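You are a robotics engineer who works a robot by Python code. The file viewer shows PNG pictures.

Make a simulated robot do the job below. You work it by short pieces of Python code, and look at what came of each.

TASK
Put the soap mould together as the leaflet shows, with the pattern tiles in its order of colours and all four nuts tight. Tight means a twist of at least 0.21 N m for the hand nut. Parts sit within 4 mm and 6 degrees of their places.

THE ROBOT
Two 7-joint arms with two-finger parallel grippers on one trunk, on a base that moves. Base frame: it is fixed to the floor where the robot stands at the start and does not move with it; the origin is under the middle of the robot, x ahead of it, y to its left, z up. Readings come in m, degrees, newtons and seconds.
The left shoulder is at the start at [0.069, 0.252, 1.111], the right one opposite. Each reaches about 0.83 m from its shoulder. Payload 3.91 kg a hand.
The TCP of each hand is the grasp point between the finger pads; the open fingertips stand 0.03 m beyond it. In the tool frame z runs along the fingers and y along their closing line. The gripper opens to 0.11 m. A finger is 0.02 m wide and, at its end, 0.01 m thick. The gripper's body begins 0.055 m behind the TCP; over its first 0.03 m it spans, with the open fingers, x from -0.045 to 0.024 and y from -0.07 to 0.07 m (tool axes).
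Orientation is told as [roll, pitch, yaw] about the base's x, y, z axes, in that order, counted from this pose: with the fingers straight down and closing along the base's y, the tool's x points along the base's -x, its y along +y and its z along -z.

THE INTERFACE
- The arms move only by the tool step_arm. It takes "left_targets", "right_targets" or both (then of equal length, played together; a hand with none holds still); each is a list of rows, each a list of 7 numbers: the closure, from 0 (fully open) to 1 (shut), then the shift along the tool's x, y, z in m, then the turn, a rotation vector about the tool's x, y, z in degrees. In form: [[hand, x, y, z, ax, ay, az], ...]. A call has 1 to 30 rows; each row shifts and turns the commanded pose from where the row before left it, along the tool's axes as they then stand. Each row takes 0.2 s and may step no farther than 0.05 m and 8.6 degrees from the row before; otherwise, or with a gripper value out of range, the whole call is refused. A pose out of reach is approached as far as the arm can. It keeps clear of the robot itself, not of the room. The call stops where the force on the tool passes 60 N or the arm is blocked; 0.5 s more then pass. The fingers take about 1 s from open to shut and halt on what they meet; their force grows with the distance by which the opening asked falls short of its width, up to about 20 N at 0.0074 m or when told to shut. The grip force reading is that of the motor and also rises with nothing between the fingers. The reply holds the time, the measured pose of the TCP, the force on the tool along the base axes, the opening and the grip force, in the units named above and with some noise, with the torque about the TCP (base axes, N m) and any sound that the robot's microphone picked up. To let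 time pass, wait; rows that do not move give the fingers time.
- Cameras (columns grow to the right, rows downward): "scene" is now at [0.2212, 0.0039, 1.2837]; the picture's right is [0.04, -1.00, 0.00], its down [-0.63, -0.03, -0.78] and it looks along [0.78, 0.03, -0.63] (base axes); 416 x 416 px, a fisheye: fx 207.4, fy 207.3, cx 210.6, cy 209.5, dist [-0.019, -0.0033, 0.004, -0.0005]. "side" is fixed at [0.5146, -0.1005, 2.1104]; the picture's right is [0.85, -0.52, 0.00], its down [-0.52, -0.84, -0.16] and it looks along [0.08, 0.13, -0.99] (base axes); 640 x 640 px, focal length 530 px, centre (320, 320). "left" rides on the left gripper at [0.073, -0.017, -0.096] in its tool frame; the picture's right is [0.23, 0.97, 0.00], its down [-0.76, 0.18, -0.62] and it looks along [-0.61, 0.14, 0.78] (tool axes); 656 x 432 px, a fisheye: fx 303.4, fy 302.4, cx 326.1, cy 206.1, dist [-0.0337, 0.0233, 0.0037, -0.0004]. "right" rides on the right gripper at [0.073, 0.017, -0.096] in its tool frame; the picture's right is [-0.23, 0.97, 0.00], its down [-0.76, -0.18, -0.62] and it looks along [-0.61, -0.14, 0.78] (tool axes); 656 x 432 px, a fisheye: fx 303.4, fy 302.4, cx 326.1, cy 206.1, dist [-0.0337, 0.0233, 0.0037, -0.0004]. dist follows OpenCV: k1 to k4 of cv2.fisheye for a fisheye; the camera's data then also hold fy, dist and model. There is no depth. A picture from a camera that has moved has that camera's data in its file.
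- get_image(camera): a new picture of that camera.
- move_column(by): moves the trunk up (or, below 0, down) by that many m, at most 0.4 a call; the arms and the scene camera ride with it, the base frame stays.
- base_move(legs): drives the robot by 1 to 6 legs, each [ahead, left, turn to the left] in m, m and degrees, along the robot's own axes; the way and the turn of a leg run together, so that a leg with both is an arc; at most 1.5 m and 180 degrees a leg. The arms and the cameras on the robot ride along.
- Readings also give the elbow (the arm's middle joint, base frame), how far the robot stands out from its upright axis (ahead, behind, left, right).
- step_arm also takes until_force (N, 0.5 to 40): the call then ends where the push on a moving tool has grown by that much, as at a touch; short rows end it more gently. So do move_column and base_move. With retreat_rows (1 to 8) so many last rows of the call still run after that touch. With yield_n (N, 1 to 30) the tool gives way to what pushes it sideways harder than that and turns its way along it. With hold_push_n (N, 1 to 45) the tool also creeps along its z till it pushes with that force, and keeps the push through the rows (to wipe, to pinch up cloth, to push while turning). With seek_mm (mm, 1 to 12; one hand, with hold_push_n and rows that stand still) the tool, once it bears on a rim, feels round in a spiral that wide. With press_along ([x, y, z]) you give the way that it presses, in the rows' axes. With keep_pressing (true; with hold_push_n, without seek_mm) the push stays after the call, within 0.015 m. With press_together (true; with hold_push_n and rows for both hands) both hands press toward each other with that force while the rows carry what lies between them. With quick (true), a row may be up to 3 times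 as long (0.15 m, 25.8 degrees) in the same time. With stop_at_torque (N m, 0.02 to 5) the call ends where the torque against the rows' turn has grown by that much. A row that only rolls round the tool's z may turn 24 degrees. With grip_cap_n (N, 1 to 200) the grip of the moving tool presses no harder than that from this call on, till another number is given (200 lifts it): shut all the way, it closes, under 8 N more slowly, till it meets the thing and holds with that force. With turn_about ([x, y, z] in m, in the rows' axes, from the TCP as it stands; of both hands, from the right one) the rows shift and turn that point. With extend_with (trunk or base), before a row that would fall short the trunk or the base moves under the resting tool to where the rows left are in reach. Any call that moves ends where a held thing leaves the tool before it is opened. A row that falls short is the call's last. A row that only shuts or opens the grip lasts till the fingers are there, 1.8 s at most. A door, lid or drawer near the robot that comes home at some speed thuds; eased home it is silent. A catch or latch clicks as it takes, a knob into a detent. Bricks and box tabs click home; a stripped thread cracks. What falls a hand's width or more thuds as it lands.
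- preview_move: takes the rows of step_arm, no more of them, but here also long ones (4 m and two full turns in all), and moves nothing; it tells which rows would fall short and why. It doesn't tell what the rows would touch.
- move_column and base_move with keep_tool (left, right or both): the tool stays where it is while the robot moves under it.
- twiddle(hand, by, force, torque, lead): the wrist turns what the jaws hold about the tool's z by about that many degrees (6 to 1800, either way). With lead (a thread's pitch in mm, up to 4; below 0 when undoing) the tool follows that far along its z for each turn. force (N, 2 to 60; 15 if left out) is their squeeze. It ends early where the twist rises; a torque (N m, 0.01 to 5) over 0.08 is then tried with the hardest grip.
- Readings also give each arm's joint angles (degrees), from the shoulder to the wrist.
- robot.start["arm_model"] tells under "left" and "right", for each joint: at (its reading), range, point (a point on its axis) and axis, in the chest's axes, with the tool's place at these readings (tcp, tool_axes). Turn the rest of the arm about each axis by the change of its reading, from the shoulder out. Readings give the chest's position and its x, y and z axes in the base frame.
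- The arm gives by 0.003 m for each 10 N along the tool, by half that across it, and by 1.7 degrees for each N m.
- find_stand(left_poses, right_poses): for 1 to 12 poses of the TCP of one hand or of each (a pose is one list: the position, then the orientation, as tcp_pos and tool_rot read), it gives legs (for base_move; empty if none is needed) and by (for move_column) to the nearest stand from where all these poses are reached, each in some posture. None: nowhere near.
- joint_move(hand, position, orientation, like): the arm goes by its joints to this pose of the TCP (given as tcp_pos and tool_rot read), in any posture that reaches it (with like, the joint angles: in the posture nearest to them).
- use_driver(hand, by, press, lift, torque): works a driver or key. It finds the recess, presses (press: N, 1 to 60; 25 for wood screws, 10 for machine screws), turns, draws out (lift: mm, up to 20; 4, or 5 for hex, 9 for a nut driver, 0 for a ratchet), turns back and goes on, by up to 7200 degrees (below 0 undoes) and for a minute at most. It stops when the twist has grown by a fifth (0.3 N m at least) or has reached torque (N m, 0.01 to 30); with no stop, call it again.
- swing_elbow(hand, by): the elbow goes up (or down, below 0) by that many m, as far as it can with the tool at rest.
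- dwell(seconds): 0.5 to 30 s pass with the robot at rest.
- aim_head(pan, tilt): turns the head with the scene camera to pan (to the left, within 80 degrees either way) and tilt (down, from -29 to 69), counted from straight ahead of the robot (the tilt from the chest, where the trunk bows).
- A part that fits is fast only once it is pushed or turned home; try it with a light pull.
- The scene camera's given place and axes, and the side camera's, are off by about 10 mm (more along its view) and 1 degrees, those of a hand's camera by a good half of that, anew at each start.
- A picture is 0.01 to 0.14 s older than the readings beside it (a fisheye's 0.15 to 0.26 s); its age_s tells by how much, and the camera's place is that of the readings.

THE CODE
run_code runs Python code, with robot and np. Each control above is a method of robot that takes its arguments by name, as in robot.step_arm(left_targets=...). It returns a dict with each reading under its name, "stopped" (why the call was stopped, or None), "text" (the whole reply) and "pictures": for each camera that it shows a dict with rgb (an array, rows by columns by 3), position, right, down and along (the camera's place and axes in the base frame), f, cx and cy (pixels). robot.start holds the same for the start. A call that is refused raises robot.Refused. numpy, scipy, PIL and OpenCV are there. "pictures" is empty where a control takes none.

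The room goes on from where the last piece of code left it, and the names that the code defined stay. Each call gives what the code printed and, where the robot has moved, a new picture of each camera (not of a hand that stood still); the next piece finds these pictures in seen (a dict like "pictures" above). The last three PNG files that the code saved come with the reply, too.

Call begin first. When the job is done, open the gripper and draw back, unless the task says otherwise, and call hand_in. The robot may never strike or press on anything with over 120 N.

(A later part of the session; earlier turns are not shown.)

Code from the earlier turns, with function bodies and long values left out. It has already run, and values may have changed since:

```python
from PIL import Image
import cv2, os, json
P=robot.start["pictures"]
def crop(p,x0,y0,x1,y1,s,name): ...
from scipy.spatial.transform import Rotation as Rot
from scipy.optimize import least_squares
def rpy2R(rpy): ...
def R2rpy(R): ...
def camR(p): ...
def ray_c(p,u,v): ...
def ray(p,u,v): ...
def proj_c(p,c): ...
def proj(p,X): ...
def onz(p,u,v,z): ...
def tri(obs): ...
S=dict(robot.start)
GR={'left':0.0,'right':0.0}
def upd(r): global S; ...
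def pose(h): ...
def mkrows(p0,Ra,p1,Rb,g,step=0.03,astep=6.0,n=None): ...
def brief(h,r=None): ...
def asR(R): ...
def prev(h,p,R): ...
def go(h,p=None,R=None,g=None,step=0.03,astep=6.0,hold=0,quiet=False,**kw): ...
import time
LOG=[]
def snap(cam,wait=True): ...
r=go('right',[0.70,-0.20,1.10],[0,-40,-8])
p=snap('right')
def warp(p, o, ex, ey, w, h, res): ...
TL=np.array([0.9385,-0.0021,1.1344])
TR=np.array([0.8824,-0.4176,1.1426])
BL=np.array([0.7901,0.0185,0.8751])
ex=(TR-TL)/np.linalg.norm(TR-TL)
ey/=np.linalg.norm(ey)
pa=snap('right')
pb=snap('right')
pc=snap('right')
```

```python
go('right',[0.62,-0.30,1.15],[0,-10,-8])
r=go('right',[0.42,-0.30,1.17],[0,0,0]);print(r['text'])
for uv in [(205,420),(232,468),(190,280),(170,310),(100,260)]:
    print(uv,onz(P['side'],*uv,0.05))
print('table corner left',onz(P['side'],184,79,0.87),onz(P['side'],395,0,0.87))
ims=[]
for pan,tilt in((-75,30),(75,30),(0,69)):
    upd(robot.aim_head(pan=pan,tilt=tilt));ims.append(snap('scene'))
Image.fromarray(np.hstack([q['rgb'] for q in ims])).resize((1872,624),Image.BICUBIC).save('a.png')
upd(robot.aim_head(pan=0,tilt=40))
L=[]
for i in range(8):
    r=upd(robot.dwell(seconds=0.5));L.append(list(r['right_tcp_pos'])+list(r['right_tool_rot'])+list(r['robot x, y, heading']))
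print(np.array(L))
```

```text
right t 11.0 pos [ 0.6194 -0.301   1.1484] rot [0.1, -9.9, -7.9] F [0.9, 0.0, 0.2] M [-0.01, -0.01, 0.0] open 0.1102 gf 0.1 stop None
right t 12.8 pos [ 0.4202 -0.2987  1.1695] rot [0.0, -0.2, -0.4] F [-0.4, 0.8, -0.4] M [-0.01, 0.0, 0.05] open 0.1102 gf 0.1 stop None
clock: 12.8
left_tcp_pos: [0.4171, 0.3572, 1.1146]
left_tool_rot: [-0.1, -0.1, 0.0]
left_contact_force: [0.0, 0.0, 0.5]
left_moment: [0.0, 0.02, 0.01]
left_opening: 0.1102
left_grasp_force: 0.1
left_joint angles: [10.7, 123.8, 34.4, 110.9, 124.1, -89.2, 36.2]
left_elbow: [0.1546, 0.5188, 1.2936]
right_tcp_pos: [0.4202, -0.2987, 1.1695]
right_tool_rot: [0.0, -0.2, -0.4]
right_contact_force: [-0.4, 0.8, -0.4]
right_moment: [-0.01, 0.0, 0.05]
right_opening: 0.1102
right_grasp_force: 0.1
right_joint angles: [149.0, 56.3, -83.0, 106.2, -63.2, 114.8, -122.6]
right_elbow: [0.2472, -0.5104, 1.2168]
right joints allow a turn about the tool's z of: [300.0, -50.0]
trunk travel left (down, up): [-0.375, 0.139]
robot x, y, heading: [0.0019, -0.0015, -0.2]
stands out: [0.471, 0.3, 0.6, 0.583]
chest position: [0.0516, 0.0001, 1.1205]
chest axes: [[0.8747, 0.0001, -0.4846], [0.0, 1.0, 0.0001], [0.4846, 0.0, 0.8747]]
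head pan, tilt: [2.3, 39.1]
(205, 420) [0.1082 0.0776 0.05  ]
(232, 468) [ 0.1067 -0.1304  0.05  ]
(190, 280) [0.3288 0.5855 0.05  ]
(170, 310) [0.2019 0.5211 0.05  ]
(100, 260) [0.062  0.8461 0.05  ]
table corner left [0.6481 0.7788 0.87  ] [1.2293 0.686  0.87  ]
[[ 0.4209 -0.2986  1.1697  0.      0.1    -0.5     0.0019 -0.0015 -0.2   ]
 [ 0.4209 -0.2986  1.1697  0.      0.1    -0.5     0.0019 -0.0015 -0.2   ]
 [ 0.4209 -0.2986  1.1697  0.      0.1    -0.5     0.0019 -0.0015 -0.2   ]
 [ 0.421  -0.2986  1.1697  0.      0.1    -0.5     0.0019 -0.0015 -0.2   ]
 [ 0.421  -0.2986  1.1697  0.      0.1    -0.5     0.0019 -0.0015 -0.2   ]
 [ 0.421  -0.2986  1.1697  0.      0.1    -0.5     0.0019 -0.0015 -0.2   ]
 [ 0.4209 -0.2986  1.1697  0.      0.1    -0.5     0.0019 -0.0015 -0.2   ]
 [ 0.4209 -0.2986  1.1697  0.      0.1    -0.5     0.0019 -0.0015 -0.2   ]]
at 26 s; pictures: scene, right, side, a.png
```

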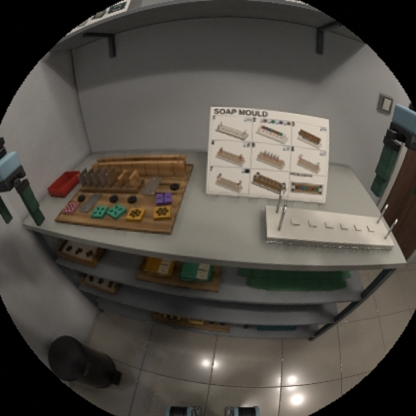

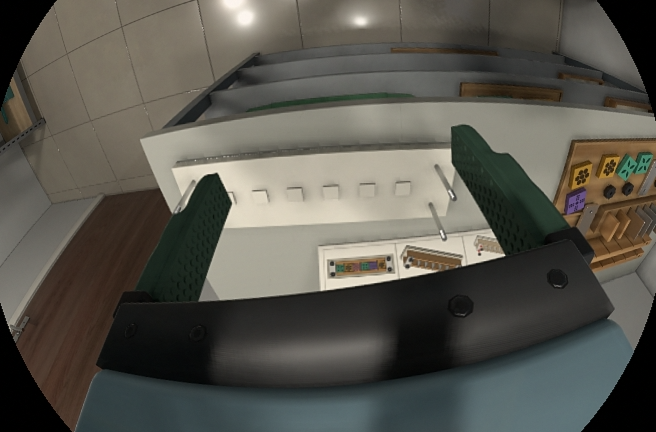

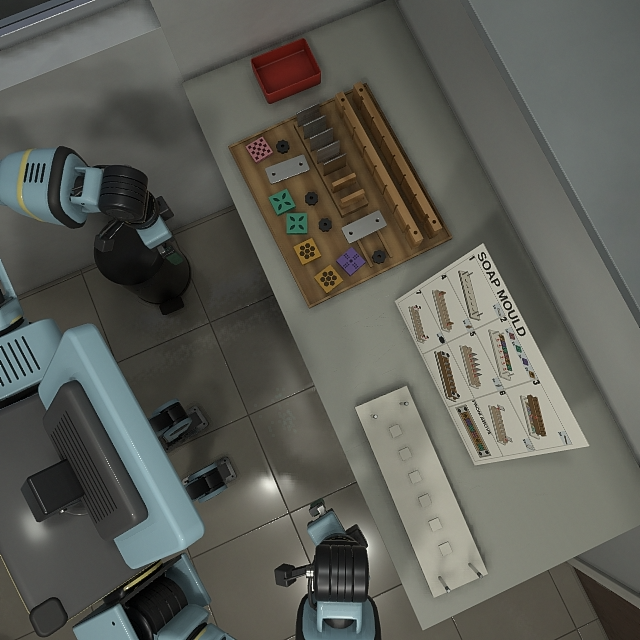

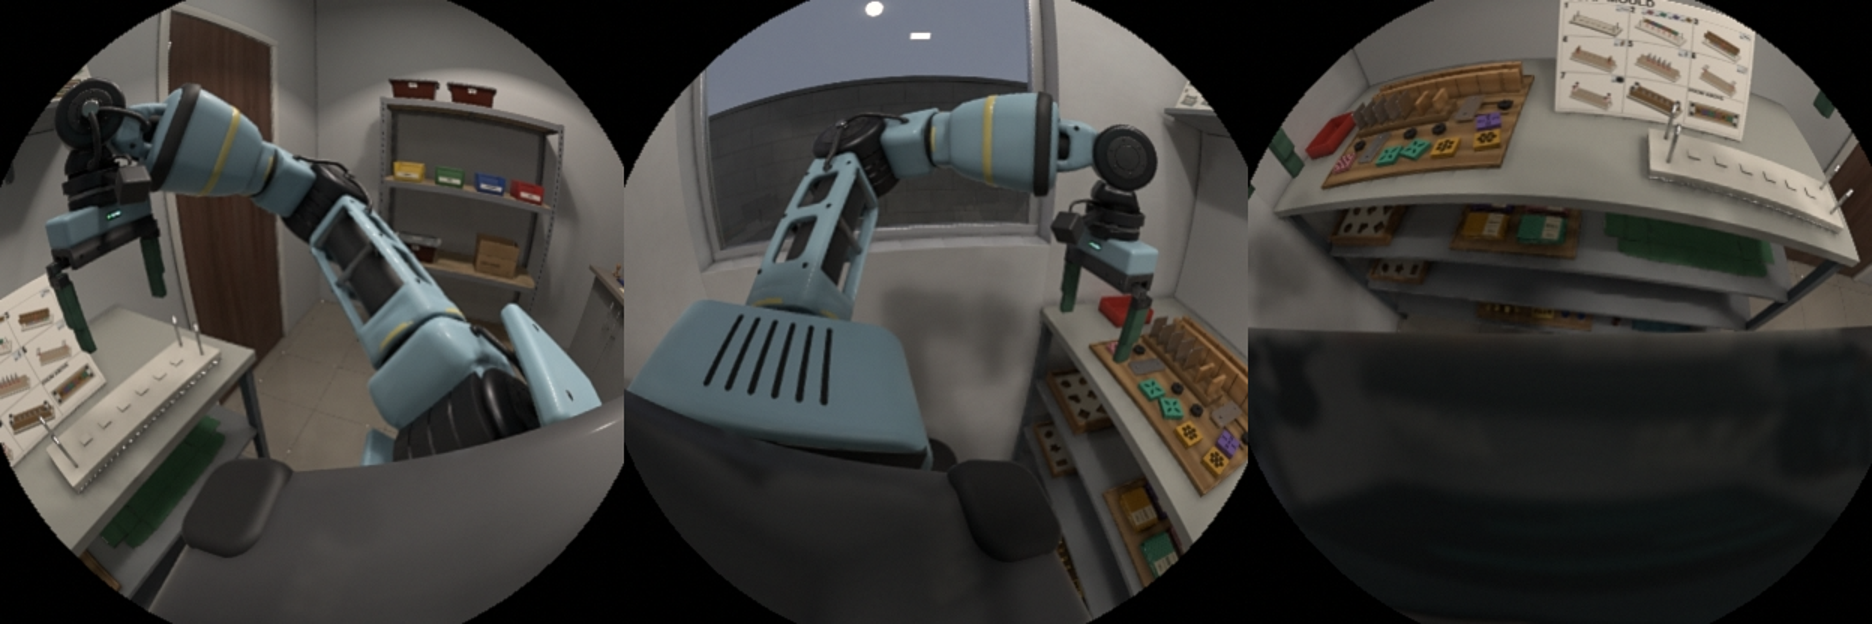

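```python
TH=-8.2
RT=Rot.from_euler('z',TH,degrees=True).as_matrix()
def T2B(X): return np.asarray(X,float)@RT.T
def B2T(X): return np.asarray(X,float)@RT
def drive(u,v,head=TH,**kw):
    x,y,h=S['robot x, y, heading'];t=T2B([u,v,0])
    d=Rot.from_euler('z',-h,degrees=True).apply([t[0]-x,t[1]-y,0])
    legs=[[float(d[0]),float(d[1]),0.]]
    if abs(head-h)>1.0: legs.append([0,0,float(head-h)])
    r=upd(robot.base_move(legs=legs,**kw))
    x,y,h=S['robot x, y, heading'];print('base uv',B2T([x,y,0])[:2],h,'stop',r['stopped'],'t',r['clock'])
    return r
for uv in [(229,146),(366,83),(452,238),(310,307)]: print('tray',B2T(onz(P['side'],*uv,0.885)))
for uv in [(356,406),(406,386),(436,598),(487,576)]: print('mould',B2T(onz(P['side'],*uv,0.89)))
print(B2T(TL),B2T(TR),B2T(BL))
r=drive(0.18,-0.08);print(r['text'])
```

```text
tray [0.5672 0.6399 0.885 ]
tray [0.947  0.6601 0.885 ]
tray [0.9704 0.2085 0.885 ]
tray [0.5913 0.1893 0.885 ]
mould [ 0.5967 -0.0633  0.89  ]
mould [ 0.72   -0.0675  0.89  ]
mould [ 0.5887 -0.5044  0.89  ]
mould [ 0.7092 -0.508   0.89  ]
[0.9292 0.1318 1.1344] [ 0.9329 -0.2875  1.1426] [0.7794 0.131  0.8751]
base uv [ 0.1807 -0.0788] -7.9 stop None t 28.8
clock: 28.8
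left_tcp_pos: [0.6298, 0.191, 1.1151]
left_tool_rot: [0.1, -0.1, -8.1]
left_contact_force: [-0.4, -0.5, -0.6]
left_moment: [0.01, -0.01, 0.0]
left_opening: 0.1102
left_grasp_force: 0.0
left_joint angles: [10.7, 123.8, 34.4, 110.9, 124.1, -89.2, 36.2]
left_elbow: [0.389, 0.3899, 1.2927]
right_tcp_pos: [0.5393, -0.4581, 1.1696]
right_tool_rot: [0.1, 0.0, -8.5]
right_contact_force: [-0.1, -0.6, 0.8]
right_moment: [0.02, 0.01, 0.0]
right_opening: 0.1102
right_grasp_force: 0.0
right_joint angles: [148.9, 56.2, -83.0, 106.0, -63.2, 114.9, -122.7]
right_elbow: [0.3429, -0.6459, 1.2175]
trunk travel left (down, up): [-0.375, 0.14]
robot x, y, heading: [0.1676, -0.1038, -7.9]
stands out: [0.472, 0.3, 0.6, 0.583]
chest position: [0.2165, -0.111, 1.1201]
chest axes: [[0.866, -0.1233, -0.4846], [0.141, 0.99, 0.0001], [0.4797, -0.0684, 0.8748]]
head pan, tilt: [0.0, 40.1]
at 29 s; pictures: scene, right, left, side
```

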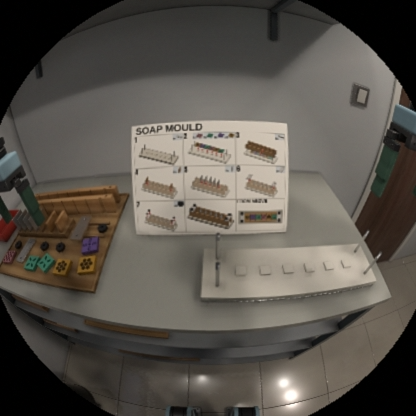

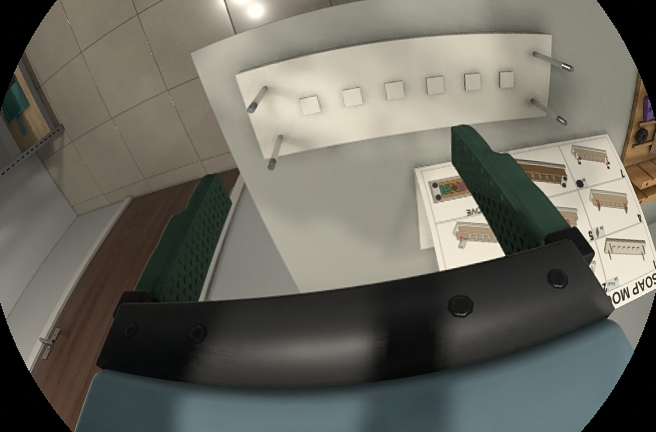

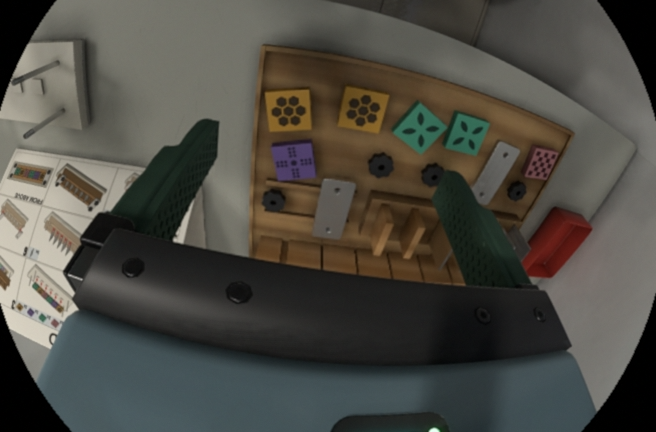

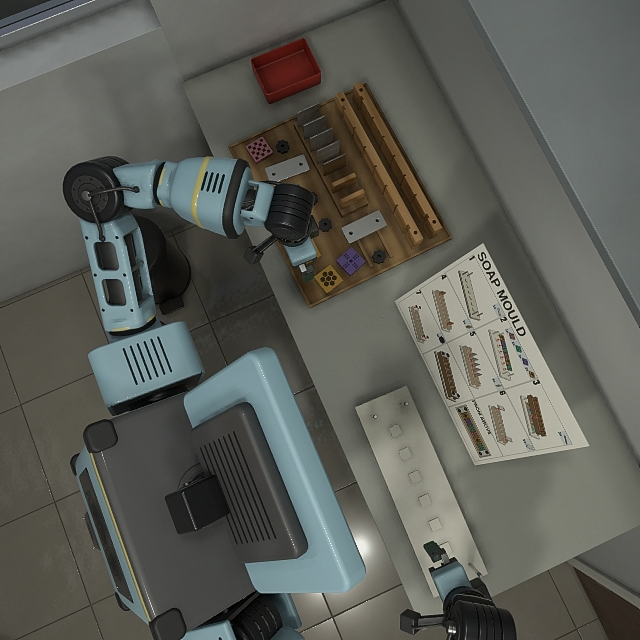

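```python
def RofT(rpy): return RT@rpy2R(rpy)
def poseT(h):
    p,R=pose(h);return B2T(p),R2rpy(RT.T@R)
def brief(h,r=None):
    r=r or S
    p=B2T(r[h+'_tcp_pos']);o=R2rpy(RT.T@rpy2R(r[h+'_tool_rot']))
    print(h,'t',r.get('clock'),'uvz',np.round(p,4),'rpy',np.round(o,1),'F',np.round(B2T(r[h+'_contact_force']),1),'M',np.round(B2T(r[h+'_moment']),2),'open',r[h+'_opening'],'gf',r[h+'_grasp_force'],'stop',r.get('stopped'))
def goT(h,p=None,rpy=None,**kw):
    return go(h,None if p is None else T2B(p),None if rpy is None else (RofT(rpy) if np.shape(rpy)==(3,) else RT@rpy),**kw)
def prevT(h,seq,pr=True):
    p0,Ra=pose(h);rows=[]
    for p,rpy in seq:
        Rb=RofT(rpy) if np.shape(rpy)==(3,) else RT@rpy
        rows+=mkrows(p0,Ra,T2B(p),Rb,GR[h],n=1);p0=T2B(p);Ra=Rb
    r=robot.preview_move(**{h+'_targets':rows})
    if pr:print(r['text'])
    return r
CAMT={'left':np.array([0.073,-0.017,-0.096]),'right':np.array([0.073,0.017,-0.096])}
def aimpose(h,C,rpy,dist,d=None):
    R=rpy2R(rpy);s=1 if h=='left' else -1
    d=np.array([-0.36,0.14*s,0.92]) if d is None else np.array(d);d=d/np.linalg.norm(d)
    return np.array(C)-R@d*dist-R@CAMT[h]
C=np.array([0.85,-0.04,0.99])
calL=[]
for rpy,dist in (([0,-30,-10],0.30),([0,-10,-10],0.27),([0,-10,-50],0.28),([-15,-30,-45],0.27),([-20,-25,-10],0.26),([-10,-20,30],0.28),([10,-25,15],0.27),([15,-40,-15],0.24),([0,-40,-25],0.36),([0,0,0],0.30)):
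    p=aimpose('left',C,rpy,dist);calL.append((p,rpy));print(p,rpy)
prevT('left',calL[:5]);prevT('left',calL[:1]+calL[5:])
```

```text
[ 0.7267 -0.0437  1.1288] [0, -30, -10]
[ 0.7965 -0.0518  1.1364] [0, -10, -10]
[ 0.7971 -0.0116  1.1448] [0, -10, -50]
[0.7946 0.0428 1.1104] [-15, -30, -45]
[0.7778 0.0041 1.1097] [-20, -25, -10]
[ 0.7756 -0.0758  1.1341] [-10, -20, 30]
[ 0.7808 -0.1073  1.1129] [10, -25, 15]
[ 0.7549 -0.0648  1.0707] [15, -40, -15]
[0.6589 0.0121 1.1342] [0, -40, -25]
[ 0.8148 -0.0651  1.1706] [0, 0, 0]
left hand would fall short: row 1, 2, 3, 4, 5 (row 1: joint 2 at its end (1 is at the shoulder); short by 0.089 m and 8.0 degrees; another posture of the arm reaches the last pose; with extend_with the robot looks for a place from which the rows are in reach)
left hand would fall short: row 1, 2, 3, 4, 5, 6 (row 1: joint 2 at its end (1 is at the shoulder); short by 0.089 m and 8.0 degrees; no clear posture reaches the last pose from here; it does with the base 0.1 m ahead and 0.0 to the left; it does with the tool turned by [-4.0, -30.0, 0.0] degrees about the base axes; with extend_with the robot looks for a place from which the rows are in reach)
at 29 s; pictures: scene, side
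```

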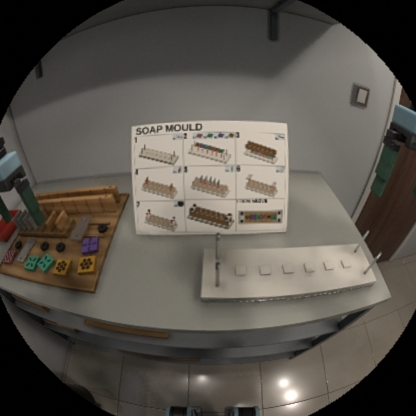

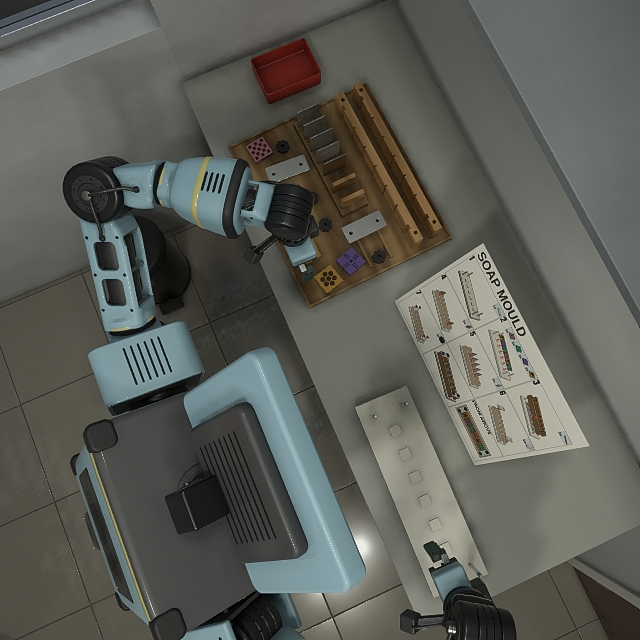

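```python
AM=robot.start['arm_model']
def fk_c(h,q,allp=False):
    m=AM[h];R=np.eye(3);t=np.zeros(3);pts=[]
    for i in range(7):
        a=np.array(m['axis'][i]);a=a/np.linalg.norm(a);p=np.array(m['point'][i])
        pts.append(R@p+t)
        Ri=Rot.from_rotvec(a*np.radians(q[i]-m['at'][i])).as_matrix()
        t=t+R@(p-Ri@p);R=R@Ri
    A=Rot.from_matrix(np.array(m['tool_axes']).T).as_matrix()
    if allp: return R@np.array(m['tcp'])+t,R@A,np.array(pts)
    return R@np.array(m['tcp'])+t,R@A
def chest(): return np.array(S['chest position']),np.array(S['chest axes']).T
def fk(h,q,ch=None):
    c,Rc=ch or chest();p,R,pts=fk_c(h,q,True);return c+Rc@p,Rc@R,pts@Rc.T+c
for h in('left','right'):
    p,R,pts=fk(h,S[h+'_joint angles']);print(p,S[h+'_tcp_pos'],R2rpy(R),S[h+'_tool_rot']);print(B2T(pts))
def ik(h,p,R,q0,ch=None,w=0.002):
    lo,hi=np.array(AM[h]['range']).T
    def f(q):
        a,b,_=fk(h,q,ch)
        return np.r_[(a-p)*100,Rot.from_matrix(b@R.T).as_rotvec()*20,w*(q-q0)]
    s=least_squares(f,np.clip(q0,lo+1.1,hi-1.1),bounds=(lo+1,hi-1))
    return s.x,np.linalg.norm(s.fun[:6])
for q0 in ([140,40,70,100,62,110,100],[140,40,70,100,-118,-110,-80],[140,40,70,100,118,-110,80],[140,40,70,100,-62,110,-100],[90,70,60,100,118,-100,36]):
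    q,e=ik('left',T2B([0.66,0.2,1.1]),RofT([0,0,0]),np.array(q0,float));print(np.round(q),round(e,3),B2T(fk('left',q)[2][3]))
```

```text
[0.6296 0.1915 1.1144] [0.6298, 0.191, 1.1151] [-0.0332  0.0174 -8.0656] [0.1, -0.1, -8.1]
[[0.2473 0.103  1.1104]
 [0.2472 0.173  1.1104]
 [0.2645 0.2561 1.1632]
 [0.3328 0.4403 1.2919]
 [0.427  0.4024 1.3073]
 [0.5958 0.2794 1.3044]
 [0.5958 0.2794 1.2494]]
[ 0.5399 -0.4582  1.1697] [0.5393, -0.4581, 1.1696] [-0.0323  0.0104 -8.5349] [0.1, 0.0, -8.5]
[[ 0.2479 -0.261   1.1104]
 [ 0.248  -0.331   1.1104]
 [ 0.2963 -0.4139  1.1381]
 [ 0.4285 -0.5907  1.2183]
 [ 0.4965 -0.5353  1.2718]
 [ 0.5998 -0.3764  1.3597]
 [ 0.5998 -0.3765  1.3047]]
[169. -22. 138.  88.  41.  85. 142.] 5.099 [0.4677 0.0672 1.3381]
[ 169.  -22.  138.   88. -139.  -85.  -38.] 5.097 [0.4677 0.0672 1.3381]
[ 129.   50.  -71.  102.  102. -114.   55.] 0.003 [0.4766 0.411  1.1592]
[ 129.   50.  -71.  102.  -78.  114. -125.] 0.003 [0.4766 0.4111 1.1593]
[ 129.   50.  -71.  102.  102. -114.   55.] 0.004 [0.4766 0.411  1.1592]
at 29 s; pictures: none, as the robot has not moved
```

```python
def jm(h,p,rpy,like=None):
    R=RofT(rpy) if np.shape(rpy)==(3,) else RT@rpy
    kw={} if like is None else {'like':[float(a) for a in like]}
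    r=upd(robot.joint_move(hand=h,position=[float(a) for a in T2B(p)],orientation=[float(a) for a in R2rpy(R)],**kw));brief(h,r);print(r[h+'_joint angles']);return r
r=jm('left',[0.64,0.22,1.13],[0,-15,0],like=[135,50,-75,102,102,-105,55])
C=np.array([0.85,0.0,0.99])
calL=[]
for rpy,dist in (([0,-30,-10],0.30),([0,-15,-10],0.27),([-5,-15,-50],0.28),([-15,-30,-45],0.27),([-20,-25,-10],0.26),([-15,-20,30],0.28),([5,-30,15],0.27),([15,-40,-15],0.24),([0,-40,-25],0.36),([-10,-10,0],0.30)):
    p=aimpose('left',C,rpy,dist);calL.append((p,rpy))
prevT('left',calL[:5]);prevT('left',calL[:1]+calL[5:])
```

```text
left t 34.5 uvz [0.6404 0.2201 1.1298] rpy [ -0.1 -14.7   0.2] F [ 0.8 -0.5  0. ] M [ 0.01  0.02 -0.01] open 0.1102 gf 0.1 stop None
[144.6, 60.2, -84.4, 113.2, 101.3, -101.5, 54.6]
every row is in reach
every row is in reach
at 35 s; pictures: scene, left, side
```

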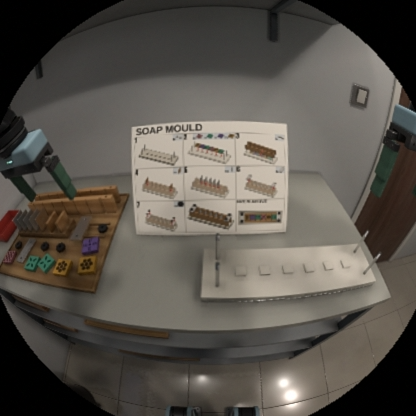

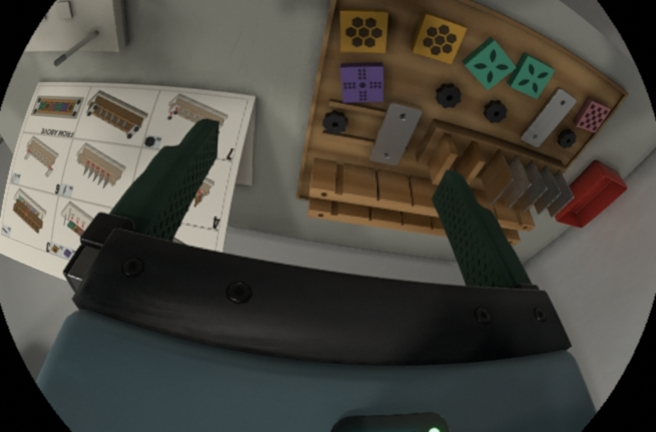

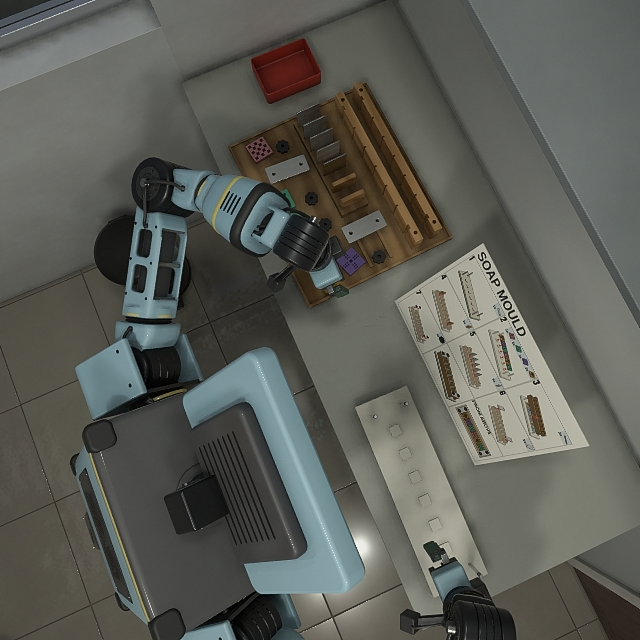

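```python
def snap(cam,wait=0.8):
    if wait: upd(robot.dwell(seconds=wait))
    p=dict(robot.get_image(camera=cam)['pictures'][cam])
    if cam in('left','right'):
        p['tcp'],p['R']=pose(cam);p['open']=S[cam+'_opening'];p['q']=list(S[cam+'_joint angles'])
    p['cam']=cam;p['id']=len(LOG);p['base']=list(S['robot x, y, heading']);p['hands']={h:pose(h) for h in('left','right')}
    LOG.append(p);return p
CL=[]
for p,rpy in calL:
    r=goT('left',p,rpy)
    if r['stopped']:break
    CL.append(snap('left'))
def sheet(ims,cols,s=1,name='a.png'):
    ims=[i['rgb'] if isinstance(i,dict) else np.array(i) for i in ims]
    H=max(i.shape[0] for i in ims);W=max(i.shape[1] for i in ims)
    ims=[np.pad(i,((0,H-i.shape[0]),(0,W-i.shape[1]),(0,0))) for i in ims]
    while len(ims)%cols: ims.append(np.zeros_like(ims[0]))
    A=np.vstack([np.hstack(ims[i:i+cols]) for i in range(0,len(ims),cols)])
    Image.fromarray(A).resize((int(A.shape[1]*s),int(A.shape[0]*s)),Image.BICUBIC).save(name)
sheet(CL,4,0.55)
for q in CL[:4]:
    print(q['R'].T@(q['position']-q['tcp']),(q['R'].T@camR(q)).T.ravel())
```

```text
left t 36.6 uvz [ 0.7264 -0.003   1.1296] rpy [  0.2 -30.1 -10.3] F [-0.  -1.1  0.3] M [-0.01 -0.03  0.02] open 0.1102 gf 0.0 stop None
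left t 38.4 uvz [ 0.7834 -0.011   1.1307] rpy [  0.1 -15.1  -9.9] F [ 0.1  0.8 -0.1] M [-0.01 -0.02  0.04] open 0.1102 gf 0.1 stop None
left t 40.9 uvz [0.801  0.0485 1.14  ] rpy [ -5.  -15.1 -50.3] F [-0.1 -0.6 -0.3] M [ 0.02 -0.01  0.01] open 0.1102 gf 0.1 stop None
left t 42.8 uvz [0.7949 0.0825 1.1109] rpy [-14.9 -30.2 -45. ] F [ 0.4  0.7 -0.6] M [-0.05  0.02 -0.05] open 0.1102 gf 0.0 stop None
left t 45.3 uvz [0.7777 0.0428 1.1103] rpy [-19.5 -24.9 -10.3] F [-0.5  0.   0.2] M [ 0.01  0.   -0.01] open 0.1102 gf 0.1 stop None
left t 48.3 uvz [ 0.7691 -0.0217  1.1329] rpy [-15.2 -19.9  30.4] F [ 0.1 -0.3  0.2] M [ 0.01 -0.03  0.01] open 0.1102 gf 0.0 stop None
left t 50.3 uvz [ 0.7657 -0.0592  1.1075] rpy [  5.2 -29.9  14.8] F [ 0.1 -0.2 -0.1] M [-0.01  0.02  0.01] open 0.1102 gf 0.0 stop None
left t 52.4 uvz [ 0.7547 -0.0257  1.0717] rpy [ 15.1 -40.3 -14.8] F [-0.2  0.5 -0.2] M [-0.02  0.04  0.  ] open 0.1102 gf 0.0 stop None
left t 54.6 uvz [0.6586 0.0545 1.136 ] rpy [  0.1 -40.  -25.2] F [ 0.2 -0.1 -0.8] M [-0.    0.02 -0.02] open 0.1102 gf 0.1 stop None
left t 57.2 uvz [0.7826 0.0052 1.1634] rpy [ -9.8 -10.1  -0.4] F [-0.2  0.6 -0.7] M [0.   0.   0.03] open 0.1102 gf 0.0 stop None
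[ 0.0725 -0.016  -0.0937] [ 0.2267  0.974  -0.0009 -0.7604  0.1766 -0.6248 -0.6085  0.1423  0.7808]
[ 0.0716 -0.0176 -0.095 ] [ 0.2273  0.9738  0.0015 -0.7607  0.1785 -0.6241 -0.608   0.1406  0.7814]
[ 0.0736 -0.0166 -0.0949] [ 0.228   0.9736 -0.0024 -0.7608  0.1765 -0.6246 -0.6077  0.1443  0.7809]
[ 0.0719 -0.016  -0.0951] [ 0.2278  0.9737 -0.0024 -0.7621  0.1768 -0.6229 -0.606   0.1439  0.7823]
at 58 s; pictures: scene, left, side, a.png
```

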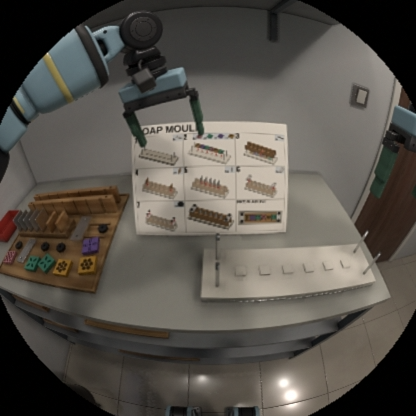

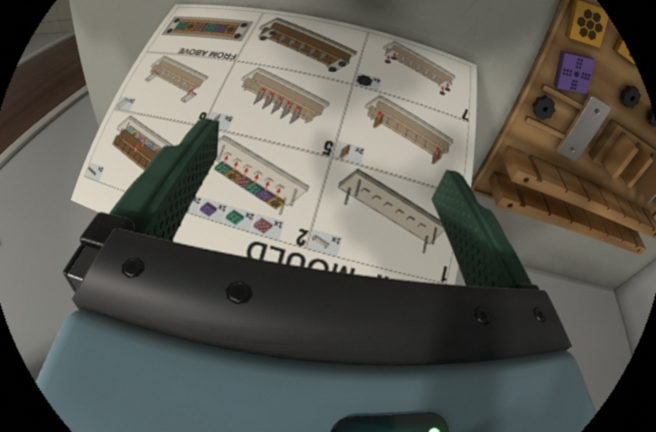

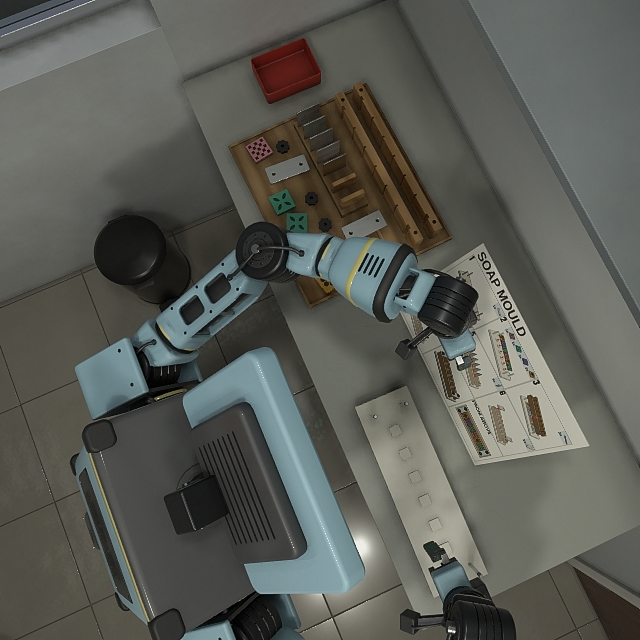

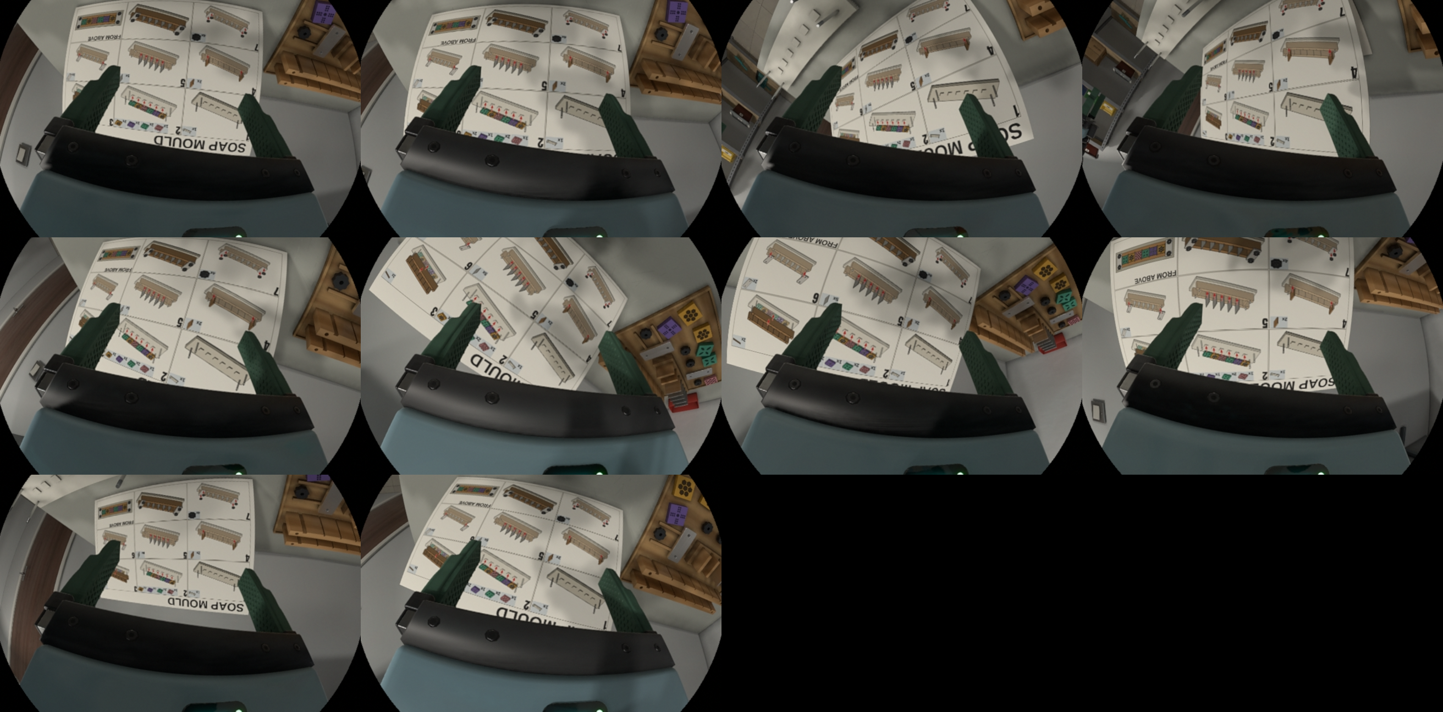

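```python
goT('left',[0.62,0.28,1.13],[0,-15,0])
C=np.array([0.85,-0.13,0.99])
calR=[]
for rpy,dist in (([0,-30,10],0.30),([0,-15,10],0.27),([5,-15,50],0.28),([15,-30,45],0.27),([20,-25,10],0.26),([15,-20,-25],0.28),([-5,-30,-15],0.27),([-15,-40,15],0.25),([0,-40,25],0.36),([10,-10,0],0.30)):
    p=aimpose('right',C,rpy,dist);calR.append((p,rpy))
prevT('right',calR[:5]);prevT('right',calR[:1]+calR[5:])
CR=[]
for p,rpy in calR:
    r=goT('right',p,rpy)
    if r['stopped']:break
    CR.append(snap('right'))
sheet(CR,4,0.55)
```

```text
left t 60.6 uvz [0.62   0.2808 1.1295] rpy [  0.1 -14.7  -0.1] F [0.1 0.6 0.1] M [ 0.02 -0.01  0.02] open 0.1102 gf 0.1 stop None
right hand would fall short: row 3, 4 (row 3: joint 7 at its end (1 is at the shoulder); short by 0.011 m and 9.0 degrees; another posture of the arm reaches the last pose; with extend_with the robot looks for a place from which the rows are in reach)
every row is in reach
right t 63.1 uvz [ 0.7276 -0.1273  1.129 ] rpy [ -0.3 -29.9  10.2] F [-0.1 -0.9  0.2] M [ 0.05 -0.   -0.01] open 0.1102 gf 0.1 stop None
right t 64.8 uvz [ 0.7843 -0.1206  1.1304] rpy [  0.2 -14.9  10.1] F [-0.   0.3 -0.3] M [-0.03 -0.    0.  ] open 0.1102 gf 0.0 stop None
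right t 67.8 uvz [ 0.7971 -0.1673  1.1379] rpy [  4.2 -14.7  41.5] F [ 0.6 -0.6  0.2] M [-0.03 -0.02 -0.01] open 0.1102 gf 0.1 stop None
right t 69.1 uvz [ 0.7968 -0.1719  1.1358] rpy [  5.4 -15.8  41.8] F [-0.5  0.   0.1] M [-0.02 -0.01 -0.01] open 0.1102 gf 0.1 stop None
right t 71.4 uvz [ 0.7785 -0.1753  1.1087] rpy [ 20.1 -25.3   9.7] F [0.2 0.  0.3] M [-0.01  0.01  0.  ] open 0.1102 gf 0.1 stop None
right t 74.0 uvz [ 0.7671 -0.1121  1.1328] rpy [ 15.1 -20.3 -24.9] F [ 0.5 -0.  -1.2] M [-0.04  0.   -0.01] open 0.1102 gf 0.1 stop None
right t 76.0 uvz [ 0.7657 -0.0712  1.1085] rpy [ -5.3 -30.1 -15. ] F [ 0.7 -0.1  0. ] M [0.02 0.01 0.02] open 0.1102 gf 0.0 stop None
right t 78.2 uvz [ 0.7467 -0.1026  1.0747] rpy [-15.3 -40.2  15.4] F [ 0.2 -0.4  0.1] M [-0.01  0.02  0.04] open 0.1102 gf 0.0 stop None
right t 80.4 uvz [ 0.6576 -0.1833  1.1333] rpy [  0.3 -40.   24.8] F [ 0.2 -0.6 -0.2] M [0.01 0.04 0.01] open 0.1102 gf 0.1 stop None
right t 83.0 uvz [ 0.7823 -0.1373  1.1649] rpy [  9.9 -10.1  -0. ] F [0.2 0.3 0.1] M [ 0.01 -0.01 -0.02] open 0.1102 gf 0.2 stop None
at 84 s; pictures: scene, right, left, side, a.png
```

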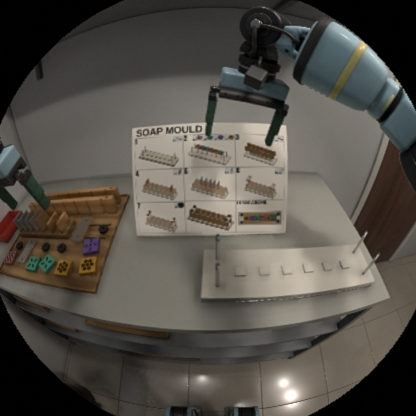

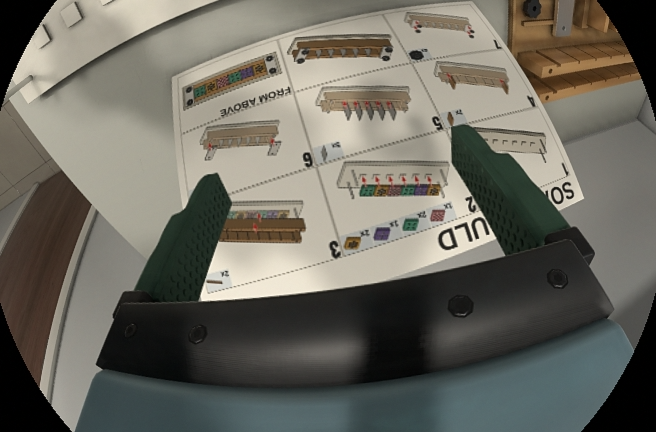

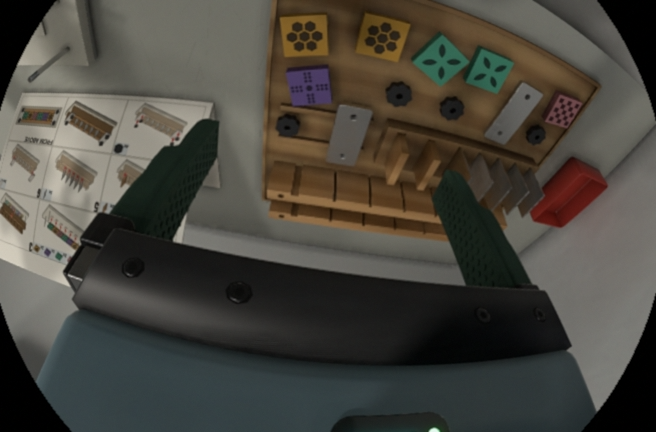

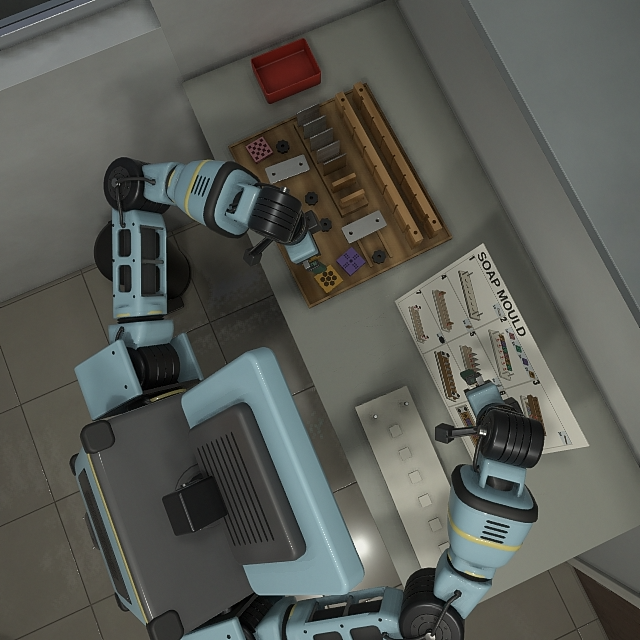

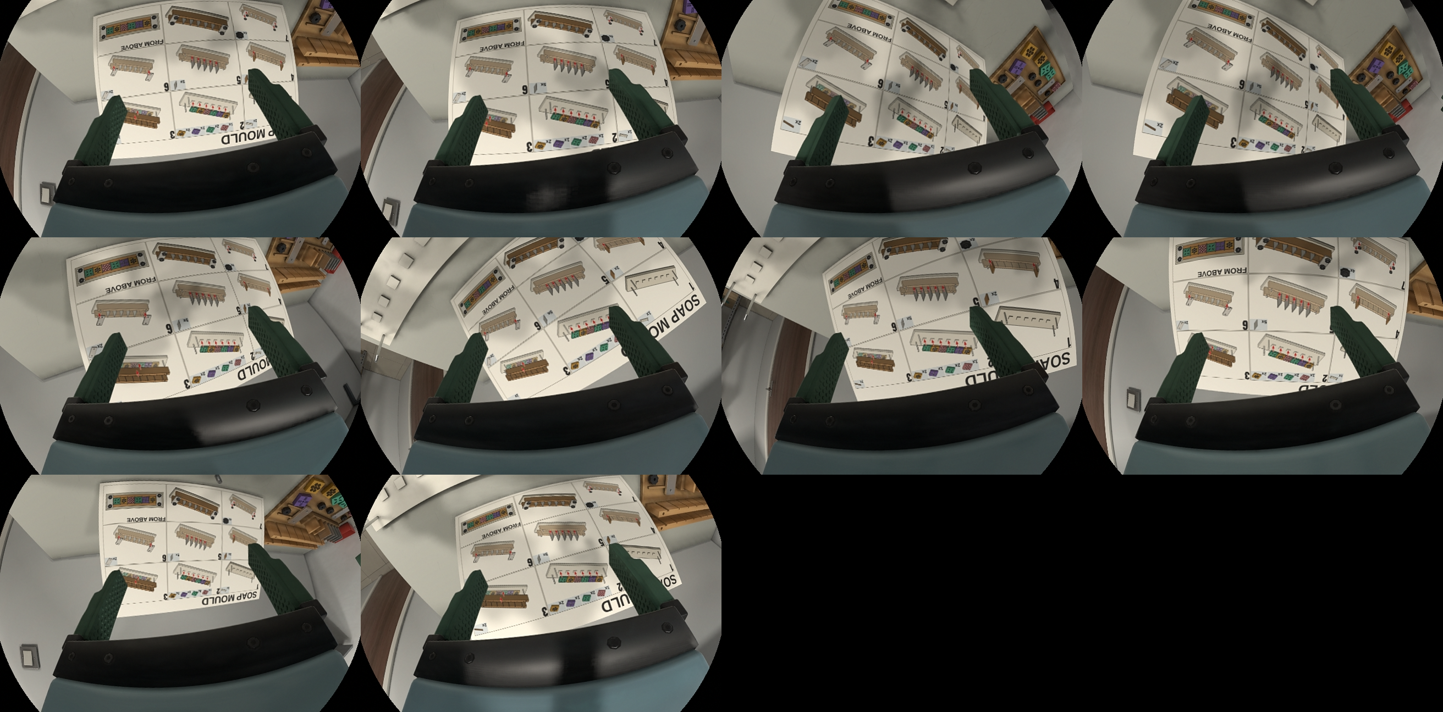

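```python
MASK={}
for h,poly in (('left',[(0,432),(0,300),(58,272),(80,218),(106,208),(155,145),(198,114),(224,116),(222,165),(180,238),(320,262),(455,280),(428,200),(442,164),(466,170),(502,210),(535,282),(560,290),(656,300),(656,432)]),
               ('right',[(0,432),(0,330),(112,288),(128,284),(166,212),(200,170),(222,168),(238,204),(205,296),(350,280),(494,250),(446,162),(446,120),(474,120),(520,158),(570,222),(600,245),(656,280),(656,432)])):
    m=np.full((432,656),255,np.uint8);cv2.fillPoly(m,[np.array(poly,np.int32)],0)
    yy,xx=np.mgrid[:432,:656];m[np.hypot(xx-326,yy-206)>322]=0;m[:2]=0;MASK[h]=m
def warpm(p,o,ex,ey,w,h,res):
    xs=(np.arange(int(w/res)))*res;ys=(np.arange(int(h/res)))*res
    X=np.array(o)+xs[None,:,None]*np.array(ex)+ys[:,None,None]*np.array(ey)
    uv=proj(p,X).astype(np.float32)
    g=cv2.cvtColor(p['rgb'],cv2.COLOR_RGB2GRAY).astype(np.float32)
    return cv2.remap(g,uv[...,0],uv[...,1],cv2.INTER_CUBIC),cv2.remap(MASK[p['cam']],uv[...,0],uv[...,1],cv2.INTER_NEAREST),uv
V=CL+CR
res=0.0006
O=TL-0.02*ex-0.02*ey
def prep(views,O,ex,ey):
    Ws=[]
    for p in views:
        g,m,uv=warpm(p,O,ex,ey,0.46,0.34,res)
        g=np.log(np.maximum(g,0)+25);g=cv2.GaussianBlur(g,(0,0),1.5)-cv2.GaussianBlur(g,(0,0),8)
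        Ws.append((g,m,uv))
    return Ws
def match(Ws,refs,sr,hw=16,thr=0.8):
    feats=[];obs=[]
    for ri in refs:
        g,m,uv=Ws[ri]
        mm=cv2.erode(m,np.ones((2*hw+9,2*hw+9),np.uint8));mm[:55]=0;mm[-55:]=0;mm[:,:55]=0;mm[:,-55:]=0
        for f in feats: cv2.circle(mm,f,20,0,-1)
        pts=cv2.goodFeaturesToTrack(g,120,0.03,20,mask=mm,blockSize=15)
        if pts is None: continue
        for x,y in pts[:,0].astype(int):
            T=g[y-hw:y+hw+1,x-hw:x+hw+1];k=len(feats);feats.append((int(x),int(y)))
            for j,(g2,m2,uv2) in enumerate(Ws):
                x0,y0=max(x-hw-sr,0),max(y-hw-sr,0)
                A=g2[y0:y+hw+sr+1,x0:x+hw+sr+1]
                c=cv2.matchTemplate(A,T,cv2.TM_CCOEFF_NORMED);_,mx,_,(a,b)=cv2.minMaxLoc(c)
                if mx<thr or a in(0,c.shape[1]-1) or b in (0,c.shape[0]-1):continue
                X,Y=x0+a+hw,y0+b+hw
                if m2[Y-hw:Y+hw+1,X-hw:X+hw+1].min()==0:continue
                dx=0.5*(c[b,a-1]-c[b,a+1])/(c[b,a-1]-2*mx+c[b,a+1]);dy=0.5*(c[b-1,a]-c[b+1,a])/(c[b-1,a]-2*mx+c[b+1,a])
                u=cv2.getRectSubPix(np.ascontiguousarray(uv2[...,0]),(1,1),(float(X+dx),float(Y+dy)))[0,0];v=cv2.getRectSubPix(np.ascontiguousarray(uv2[...,1]),(1,1),(float(X+dx),float(Y+dy)))[0,0]
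                obs.append((j,k,u,v))
    return feats,np.array(obs)
Ws=prep(V,O,ex,ey)
feats,obs=match(Ws,[10,16,0,6,18,8],25)
print(len(feats),len(obs),np.bincount(obs[:,0].astype(int)))
from scipy.sparse import lil_matrix
def bundle(V,feats,obs,O,ex,ey):
    n=len(V);m=len(feats);F0=np.array(feats)*res
    vi=obs[:,0].astype(int);fi=obs[:,1].astype(int)
    def cams(x):
        c=x[:6*n].reshape(n,6)
        return [(V[i]['position']+c[i,:3],Rot.from_rotvec(c[i,3:]).as_matrix()@camR(V[i])) for i in range(n)]
    def f(x):
        F=F0+x[6*n:].reshape(m,2);X=O+F[:,:1]*ex+F[:,1:]*ey
        r=np.zeros((len(obs),2))
        for i,(c,R) in enumerate(cams(x)):
            s=vi==i;r[s]=proj_c(V[i],(X[fi[s]]-c)@R)-obs[s,2:]
        return np.r_[r.ravel(),x[6*n:]*30]
    Sp=lil_matrix((2*len(obs)+2*m,6*n+2*m))
    for k in range(len(obs)):
        Sp[2*k:2*k+2,6*vi[k]:6*vi[k]+6]=1;Sp[2*k:2*k+2,6*n+2*fi[k]:6*n+2*fi[k]+2]=1
    for k in range(2*m):Sp[2*len(obs)+k,6*n+k]=1
    s=least_squares(f,np.zeros(6*n+2*m),jac_sparsity=Sp,loss='soft_l1',f_scale=0.4,x_scale='jac',max_nfev=60)
    r=s.fun[:2*len(obs)].reshape(-1,2);print('median px',np.median(np.hypot(*r.T)),np.percentile(np.hypot(*r.T),90))
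    return cams(s.x),F0+s.x[6*n:].reshape(m,2),r
t0=time.time();cams,F,r=bundle(V,feats,obs,O,ex,ey);print(time.time()-t0)
V2=[]
for p,(c,R) in zip(V,cams):
    q=dict(p);q['position']=c;q['right'],q['down'],q['along']=R.T;V2.append(q)
Ws=prep(V2,O,ex,ey);feats,obs=match(Ws,[10,16,0,6,18,8],4)
cams,F,r=bundle(V2,feats,obs,O,ex,ey);print(len(obs))
```

```text
167 2243 [125 101  79  65 105  98 100  95 140 123 131 117 110 116 125 114 118 106 148 127]
median px 0.10802910594620697 0.5179294169591481
1.376378059387207
median px 0.0699608047369367 0.15649726057567026
1870
at 84 s; pictures: none, as the robot has not moved
```

```python
def handeye(mode,pr=True):
    def ref(p):
        if mode=='tcp': return p['tcp'],p['R']
        return np.array(p['position']),Rot.from_matrix(camR(p)).as_matrix()
    x0=np.zeros(19)
    for k,h in enumerate(('left','right')):
        p=V[10*k];a,A=ref(p);x0[7+6*k:10+6*k]=A.T@(p['position']-a);x0[10+6*k:13+6*k]=Rot.from_matrix(A.T@camR(p)).as_rotvec()
    def f(x):
        Rw=Rot.from_rotvec(x[3:6]).as_matrix();out=[]
        for p,(c,R) in zip(V,cams):
            k=0 if p['cam']=='left' else 1
            a,A=ref(p);cw=O+x[:3]+(1+x[6])*Rw@(c-O);RW=Rw@R
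            X=x[7+6*k:13+6*k]
            out.append(np.r_[(a+A@X[:3]-cw)*1000,np.degrees(Rot.from_matrix(A@Rot.from_rotvec(X[3:]).as_matrix()@RW.T).as_rotvec())*4])
        return np.concatenate(out)
    s=least_squares(f,x0);r=s.fun.reshape(-1,6)/[1,1,1,4,4,4]
    print(mode,'rms',r[:10].std(0),r[10:].std(0));print(s.x[:7]);print(s.x[7:13],s.x[13:])
    cov=np.linalg.inv(s.jac.T@s.jac)*s.fun.var();print('sd',np.sqrt(np.diag(cov))[7:]*1000)
    if pr: print(np.round(r,2))
    return s.x
xt=handeye('tcp');xc=handeye('cam')
```

```text
tcp rms [0.6054 0.6559 0.4288 0.055  0.0987 0.0819] [0.4887 0.378  0.3539 0.0446 0.0676 0.0708]
[ 0.0056  0.0009 -0.0031  0.0074 -0.0013  0.0184  0.0136]
[ 0.0679 -0.0195 -0.0937 -0.567  -0.4457  1.2865] [ 0.0694  0.013  -0.0901 -0.4749 -0.5979  1.7203]
sd [0.3719 0.3222 0.6993 1.1209 1.1185 1.0376 0.3815 0.332  0.6977 1.1415 1.255  1.0338]
[[ 0.4   0.1   0.58  0.04  0.1   0.02]
 [-0.12  0.02  0.27  0.08 -0.03  0.09]
 [ 1.5  -0.36 -0.34 -0.02  0.21 -0.07]
 [ 0.03  0.71 -0.2  -0.11 -0.06 -0.14]
 [-0.85 -0.02  0.04  0.06 -0.18  0.14]
 [ 0.25  0.93 -0.01 -0.    0.    0.01]
 [ 0.01  0.41 -0.55 -0.06  0.05 -0.06]
 [ 0.1  -1.43 -0.83  0.04  0.02  0.1 ]
 [-0.15  0.04  0.06 -0.01  0.03 -0.03]
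 [-0.68 -0.76  0.56  0.01 -0.06  0.04]
 [-0.03 -0.24  0.85 -0.03  0.08  0.01]
 [-0.81 -0.13  0.28  0.01 -0.1  -0.09]
 [-0.15 -0.19 -0.18 -0.01 -0.06  0.07]
 [-0.03  0.54 -0.16 -0.03  0.03 -0.01]
 [ 0.73  0.01  0.06  0.02 -0.04 -0.07]
 [ 0.47  0.38 -0.43  0.06 -0.13  0.11]
 [-0.54 -0.49 -0.39  0.06  0.02  0.01]
 [ 0.3   0.68  0.18 -0.07  0.05 -0.13]
 [ 0.26  0.2   0.14  0.05  0.07 -0.  ]
 [-0.73 -0.4   0.06 -0.05 -0.02  0.05]]
cam rms [1.3173 2.9934 1.067  0.0869 0.09   0.0476] [1.5888 2.82   2.1998 0.1141 0.0957 0.0618]
[ 0. -0. -0.  0. -0.  0.  0.]
[ 0.  0. -0. -0.  0.  0.] [ 0. -0. -0. -0. -0. -0.]
sd [2.5723 3.4728 5.1508 7.5829 9.3959 7.0857 2.6691 3.4492 5.2012 7.7428 9.3296 7.2035]
[[ 0.53 -2.35 -5.67  0.42 -0.27  0.94]
 [ 0.89 -3.21 -3.13  0.29 -0.32  0.99]
 [ 3.82  2.5  -3.47  0.22 -0.07  0.95]
 [ 2.68  3.3  -4.77  0.22 -0.26  0.89]
 [-0.36 -0.6  -5.39  0.32 -0.32  1.03]
 [ 1.08 -5.74 -5.55  0.43 -0.18  0.99]
 [ 1.34 -6.51 -5.96  0.41 -0.15  0.88]
 [ 1.29 -3.34 -6.08  0.5  -0.34  0.99]
 [-1.01 -2.07 -5.65  0.32 -0.38  0.99]
 [ 0.47 -3.31 -3.54  0.33 -0.27  0.91]
 [-1.47 -5.97 -0.44  0.6  -0.46  0.89]
 [ 1.91 -4.43  0.42  0.51 -0.52  0.86]
 [ 2.66 -8.76  0.97  0.63 -0.33  0.8 ]
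 [ 2.52 -7.77  0.91  0.63 -0.31  0.78]
 [ 1.73 -5.63 -0.82  0.6  -0.28  0.7 ]
 [ 2.57 -2.35  2.87  0.42 -0.47  0.81]
 [ 2.1   0.43 -1.6   0.45 -0.43  0.83]
 [ 0.14 -4.83 -4.41  0.6  -0.46  0.93]
 [-1.77 -9.6  -2.88  0.71 -0.21  0.83]
 [ 2.14 -5.14  2.76  0.32 -0.36  0.79]]
at 84 s; pictures: none, as the robot has not moved
```

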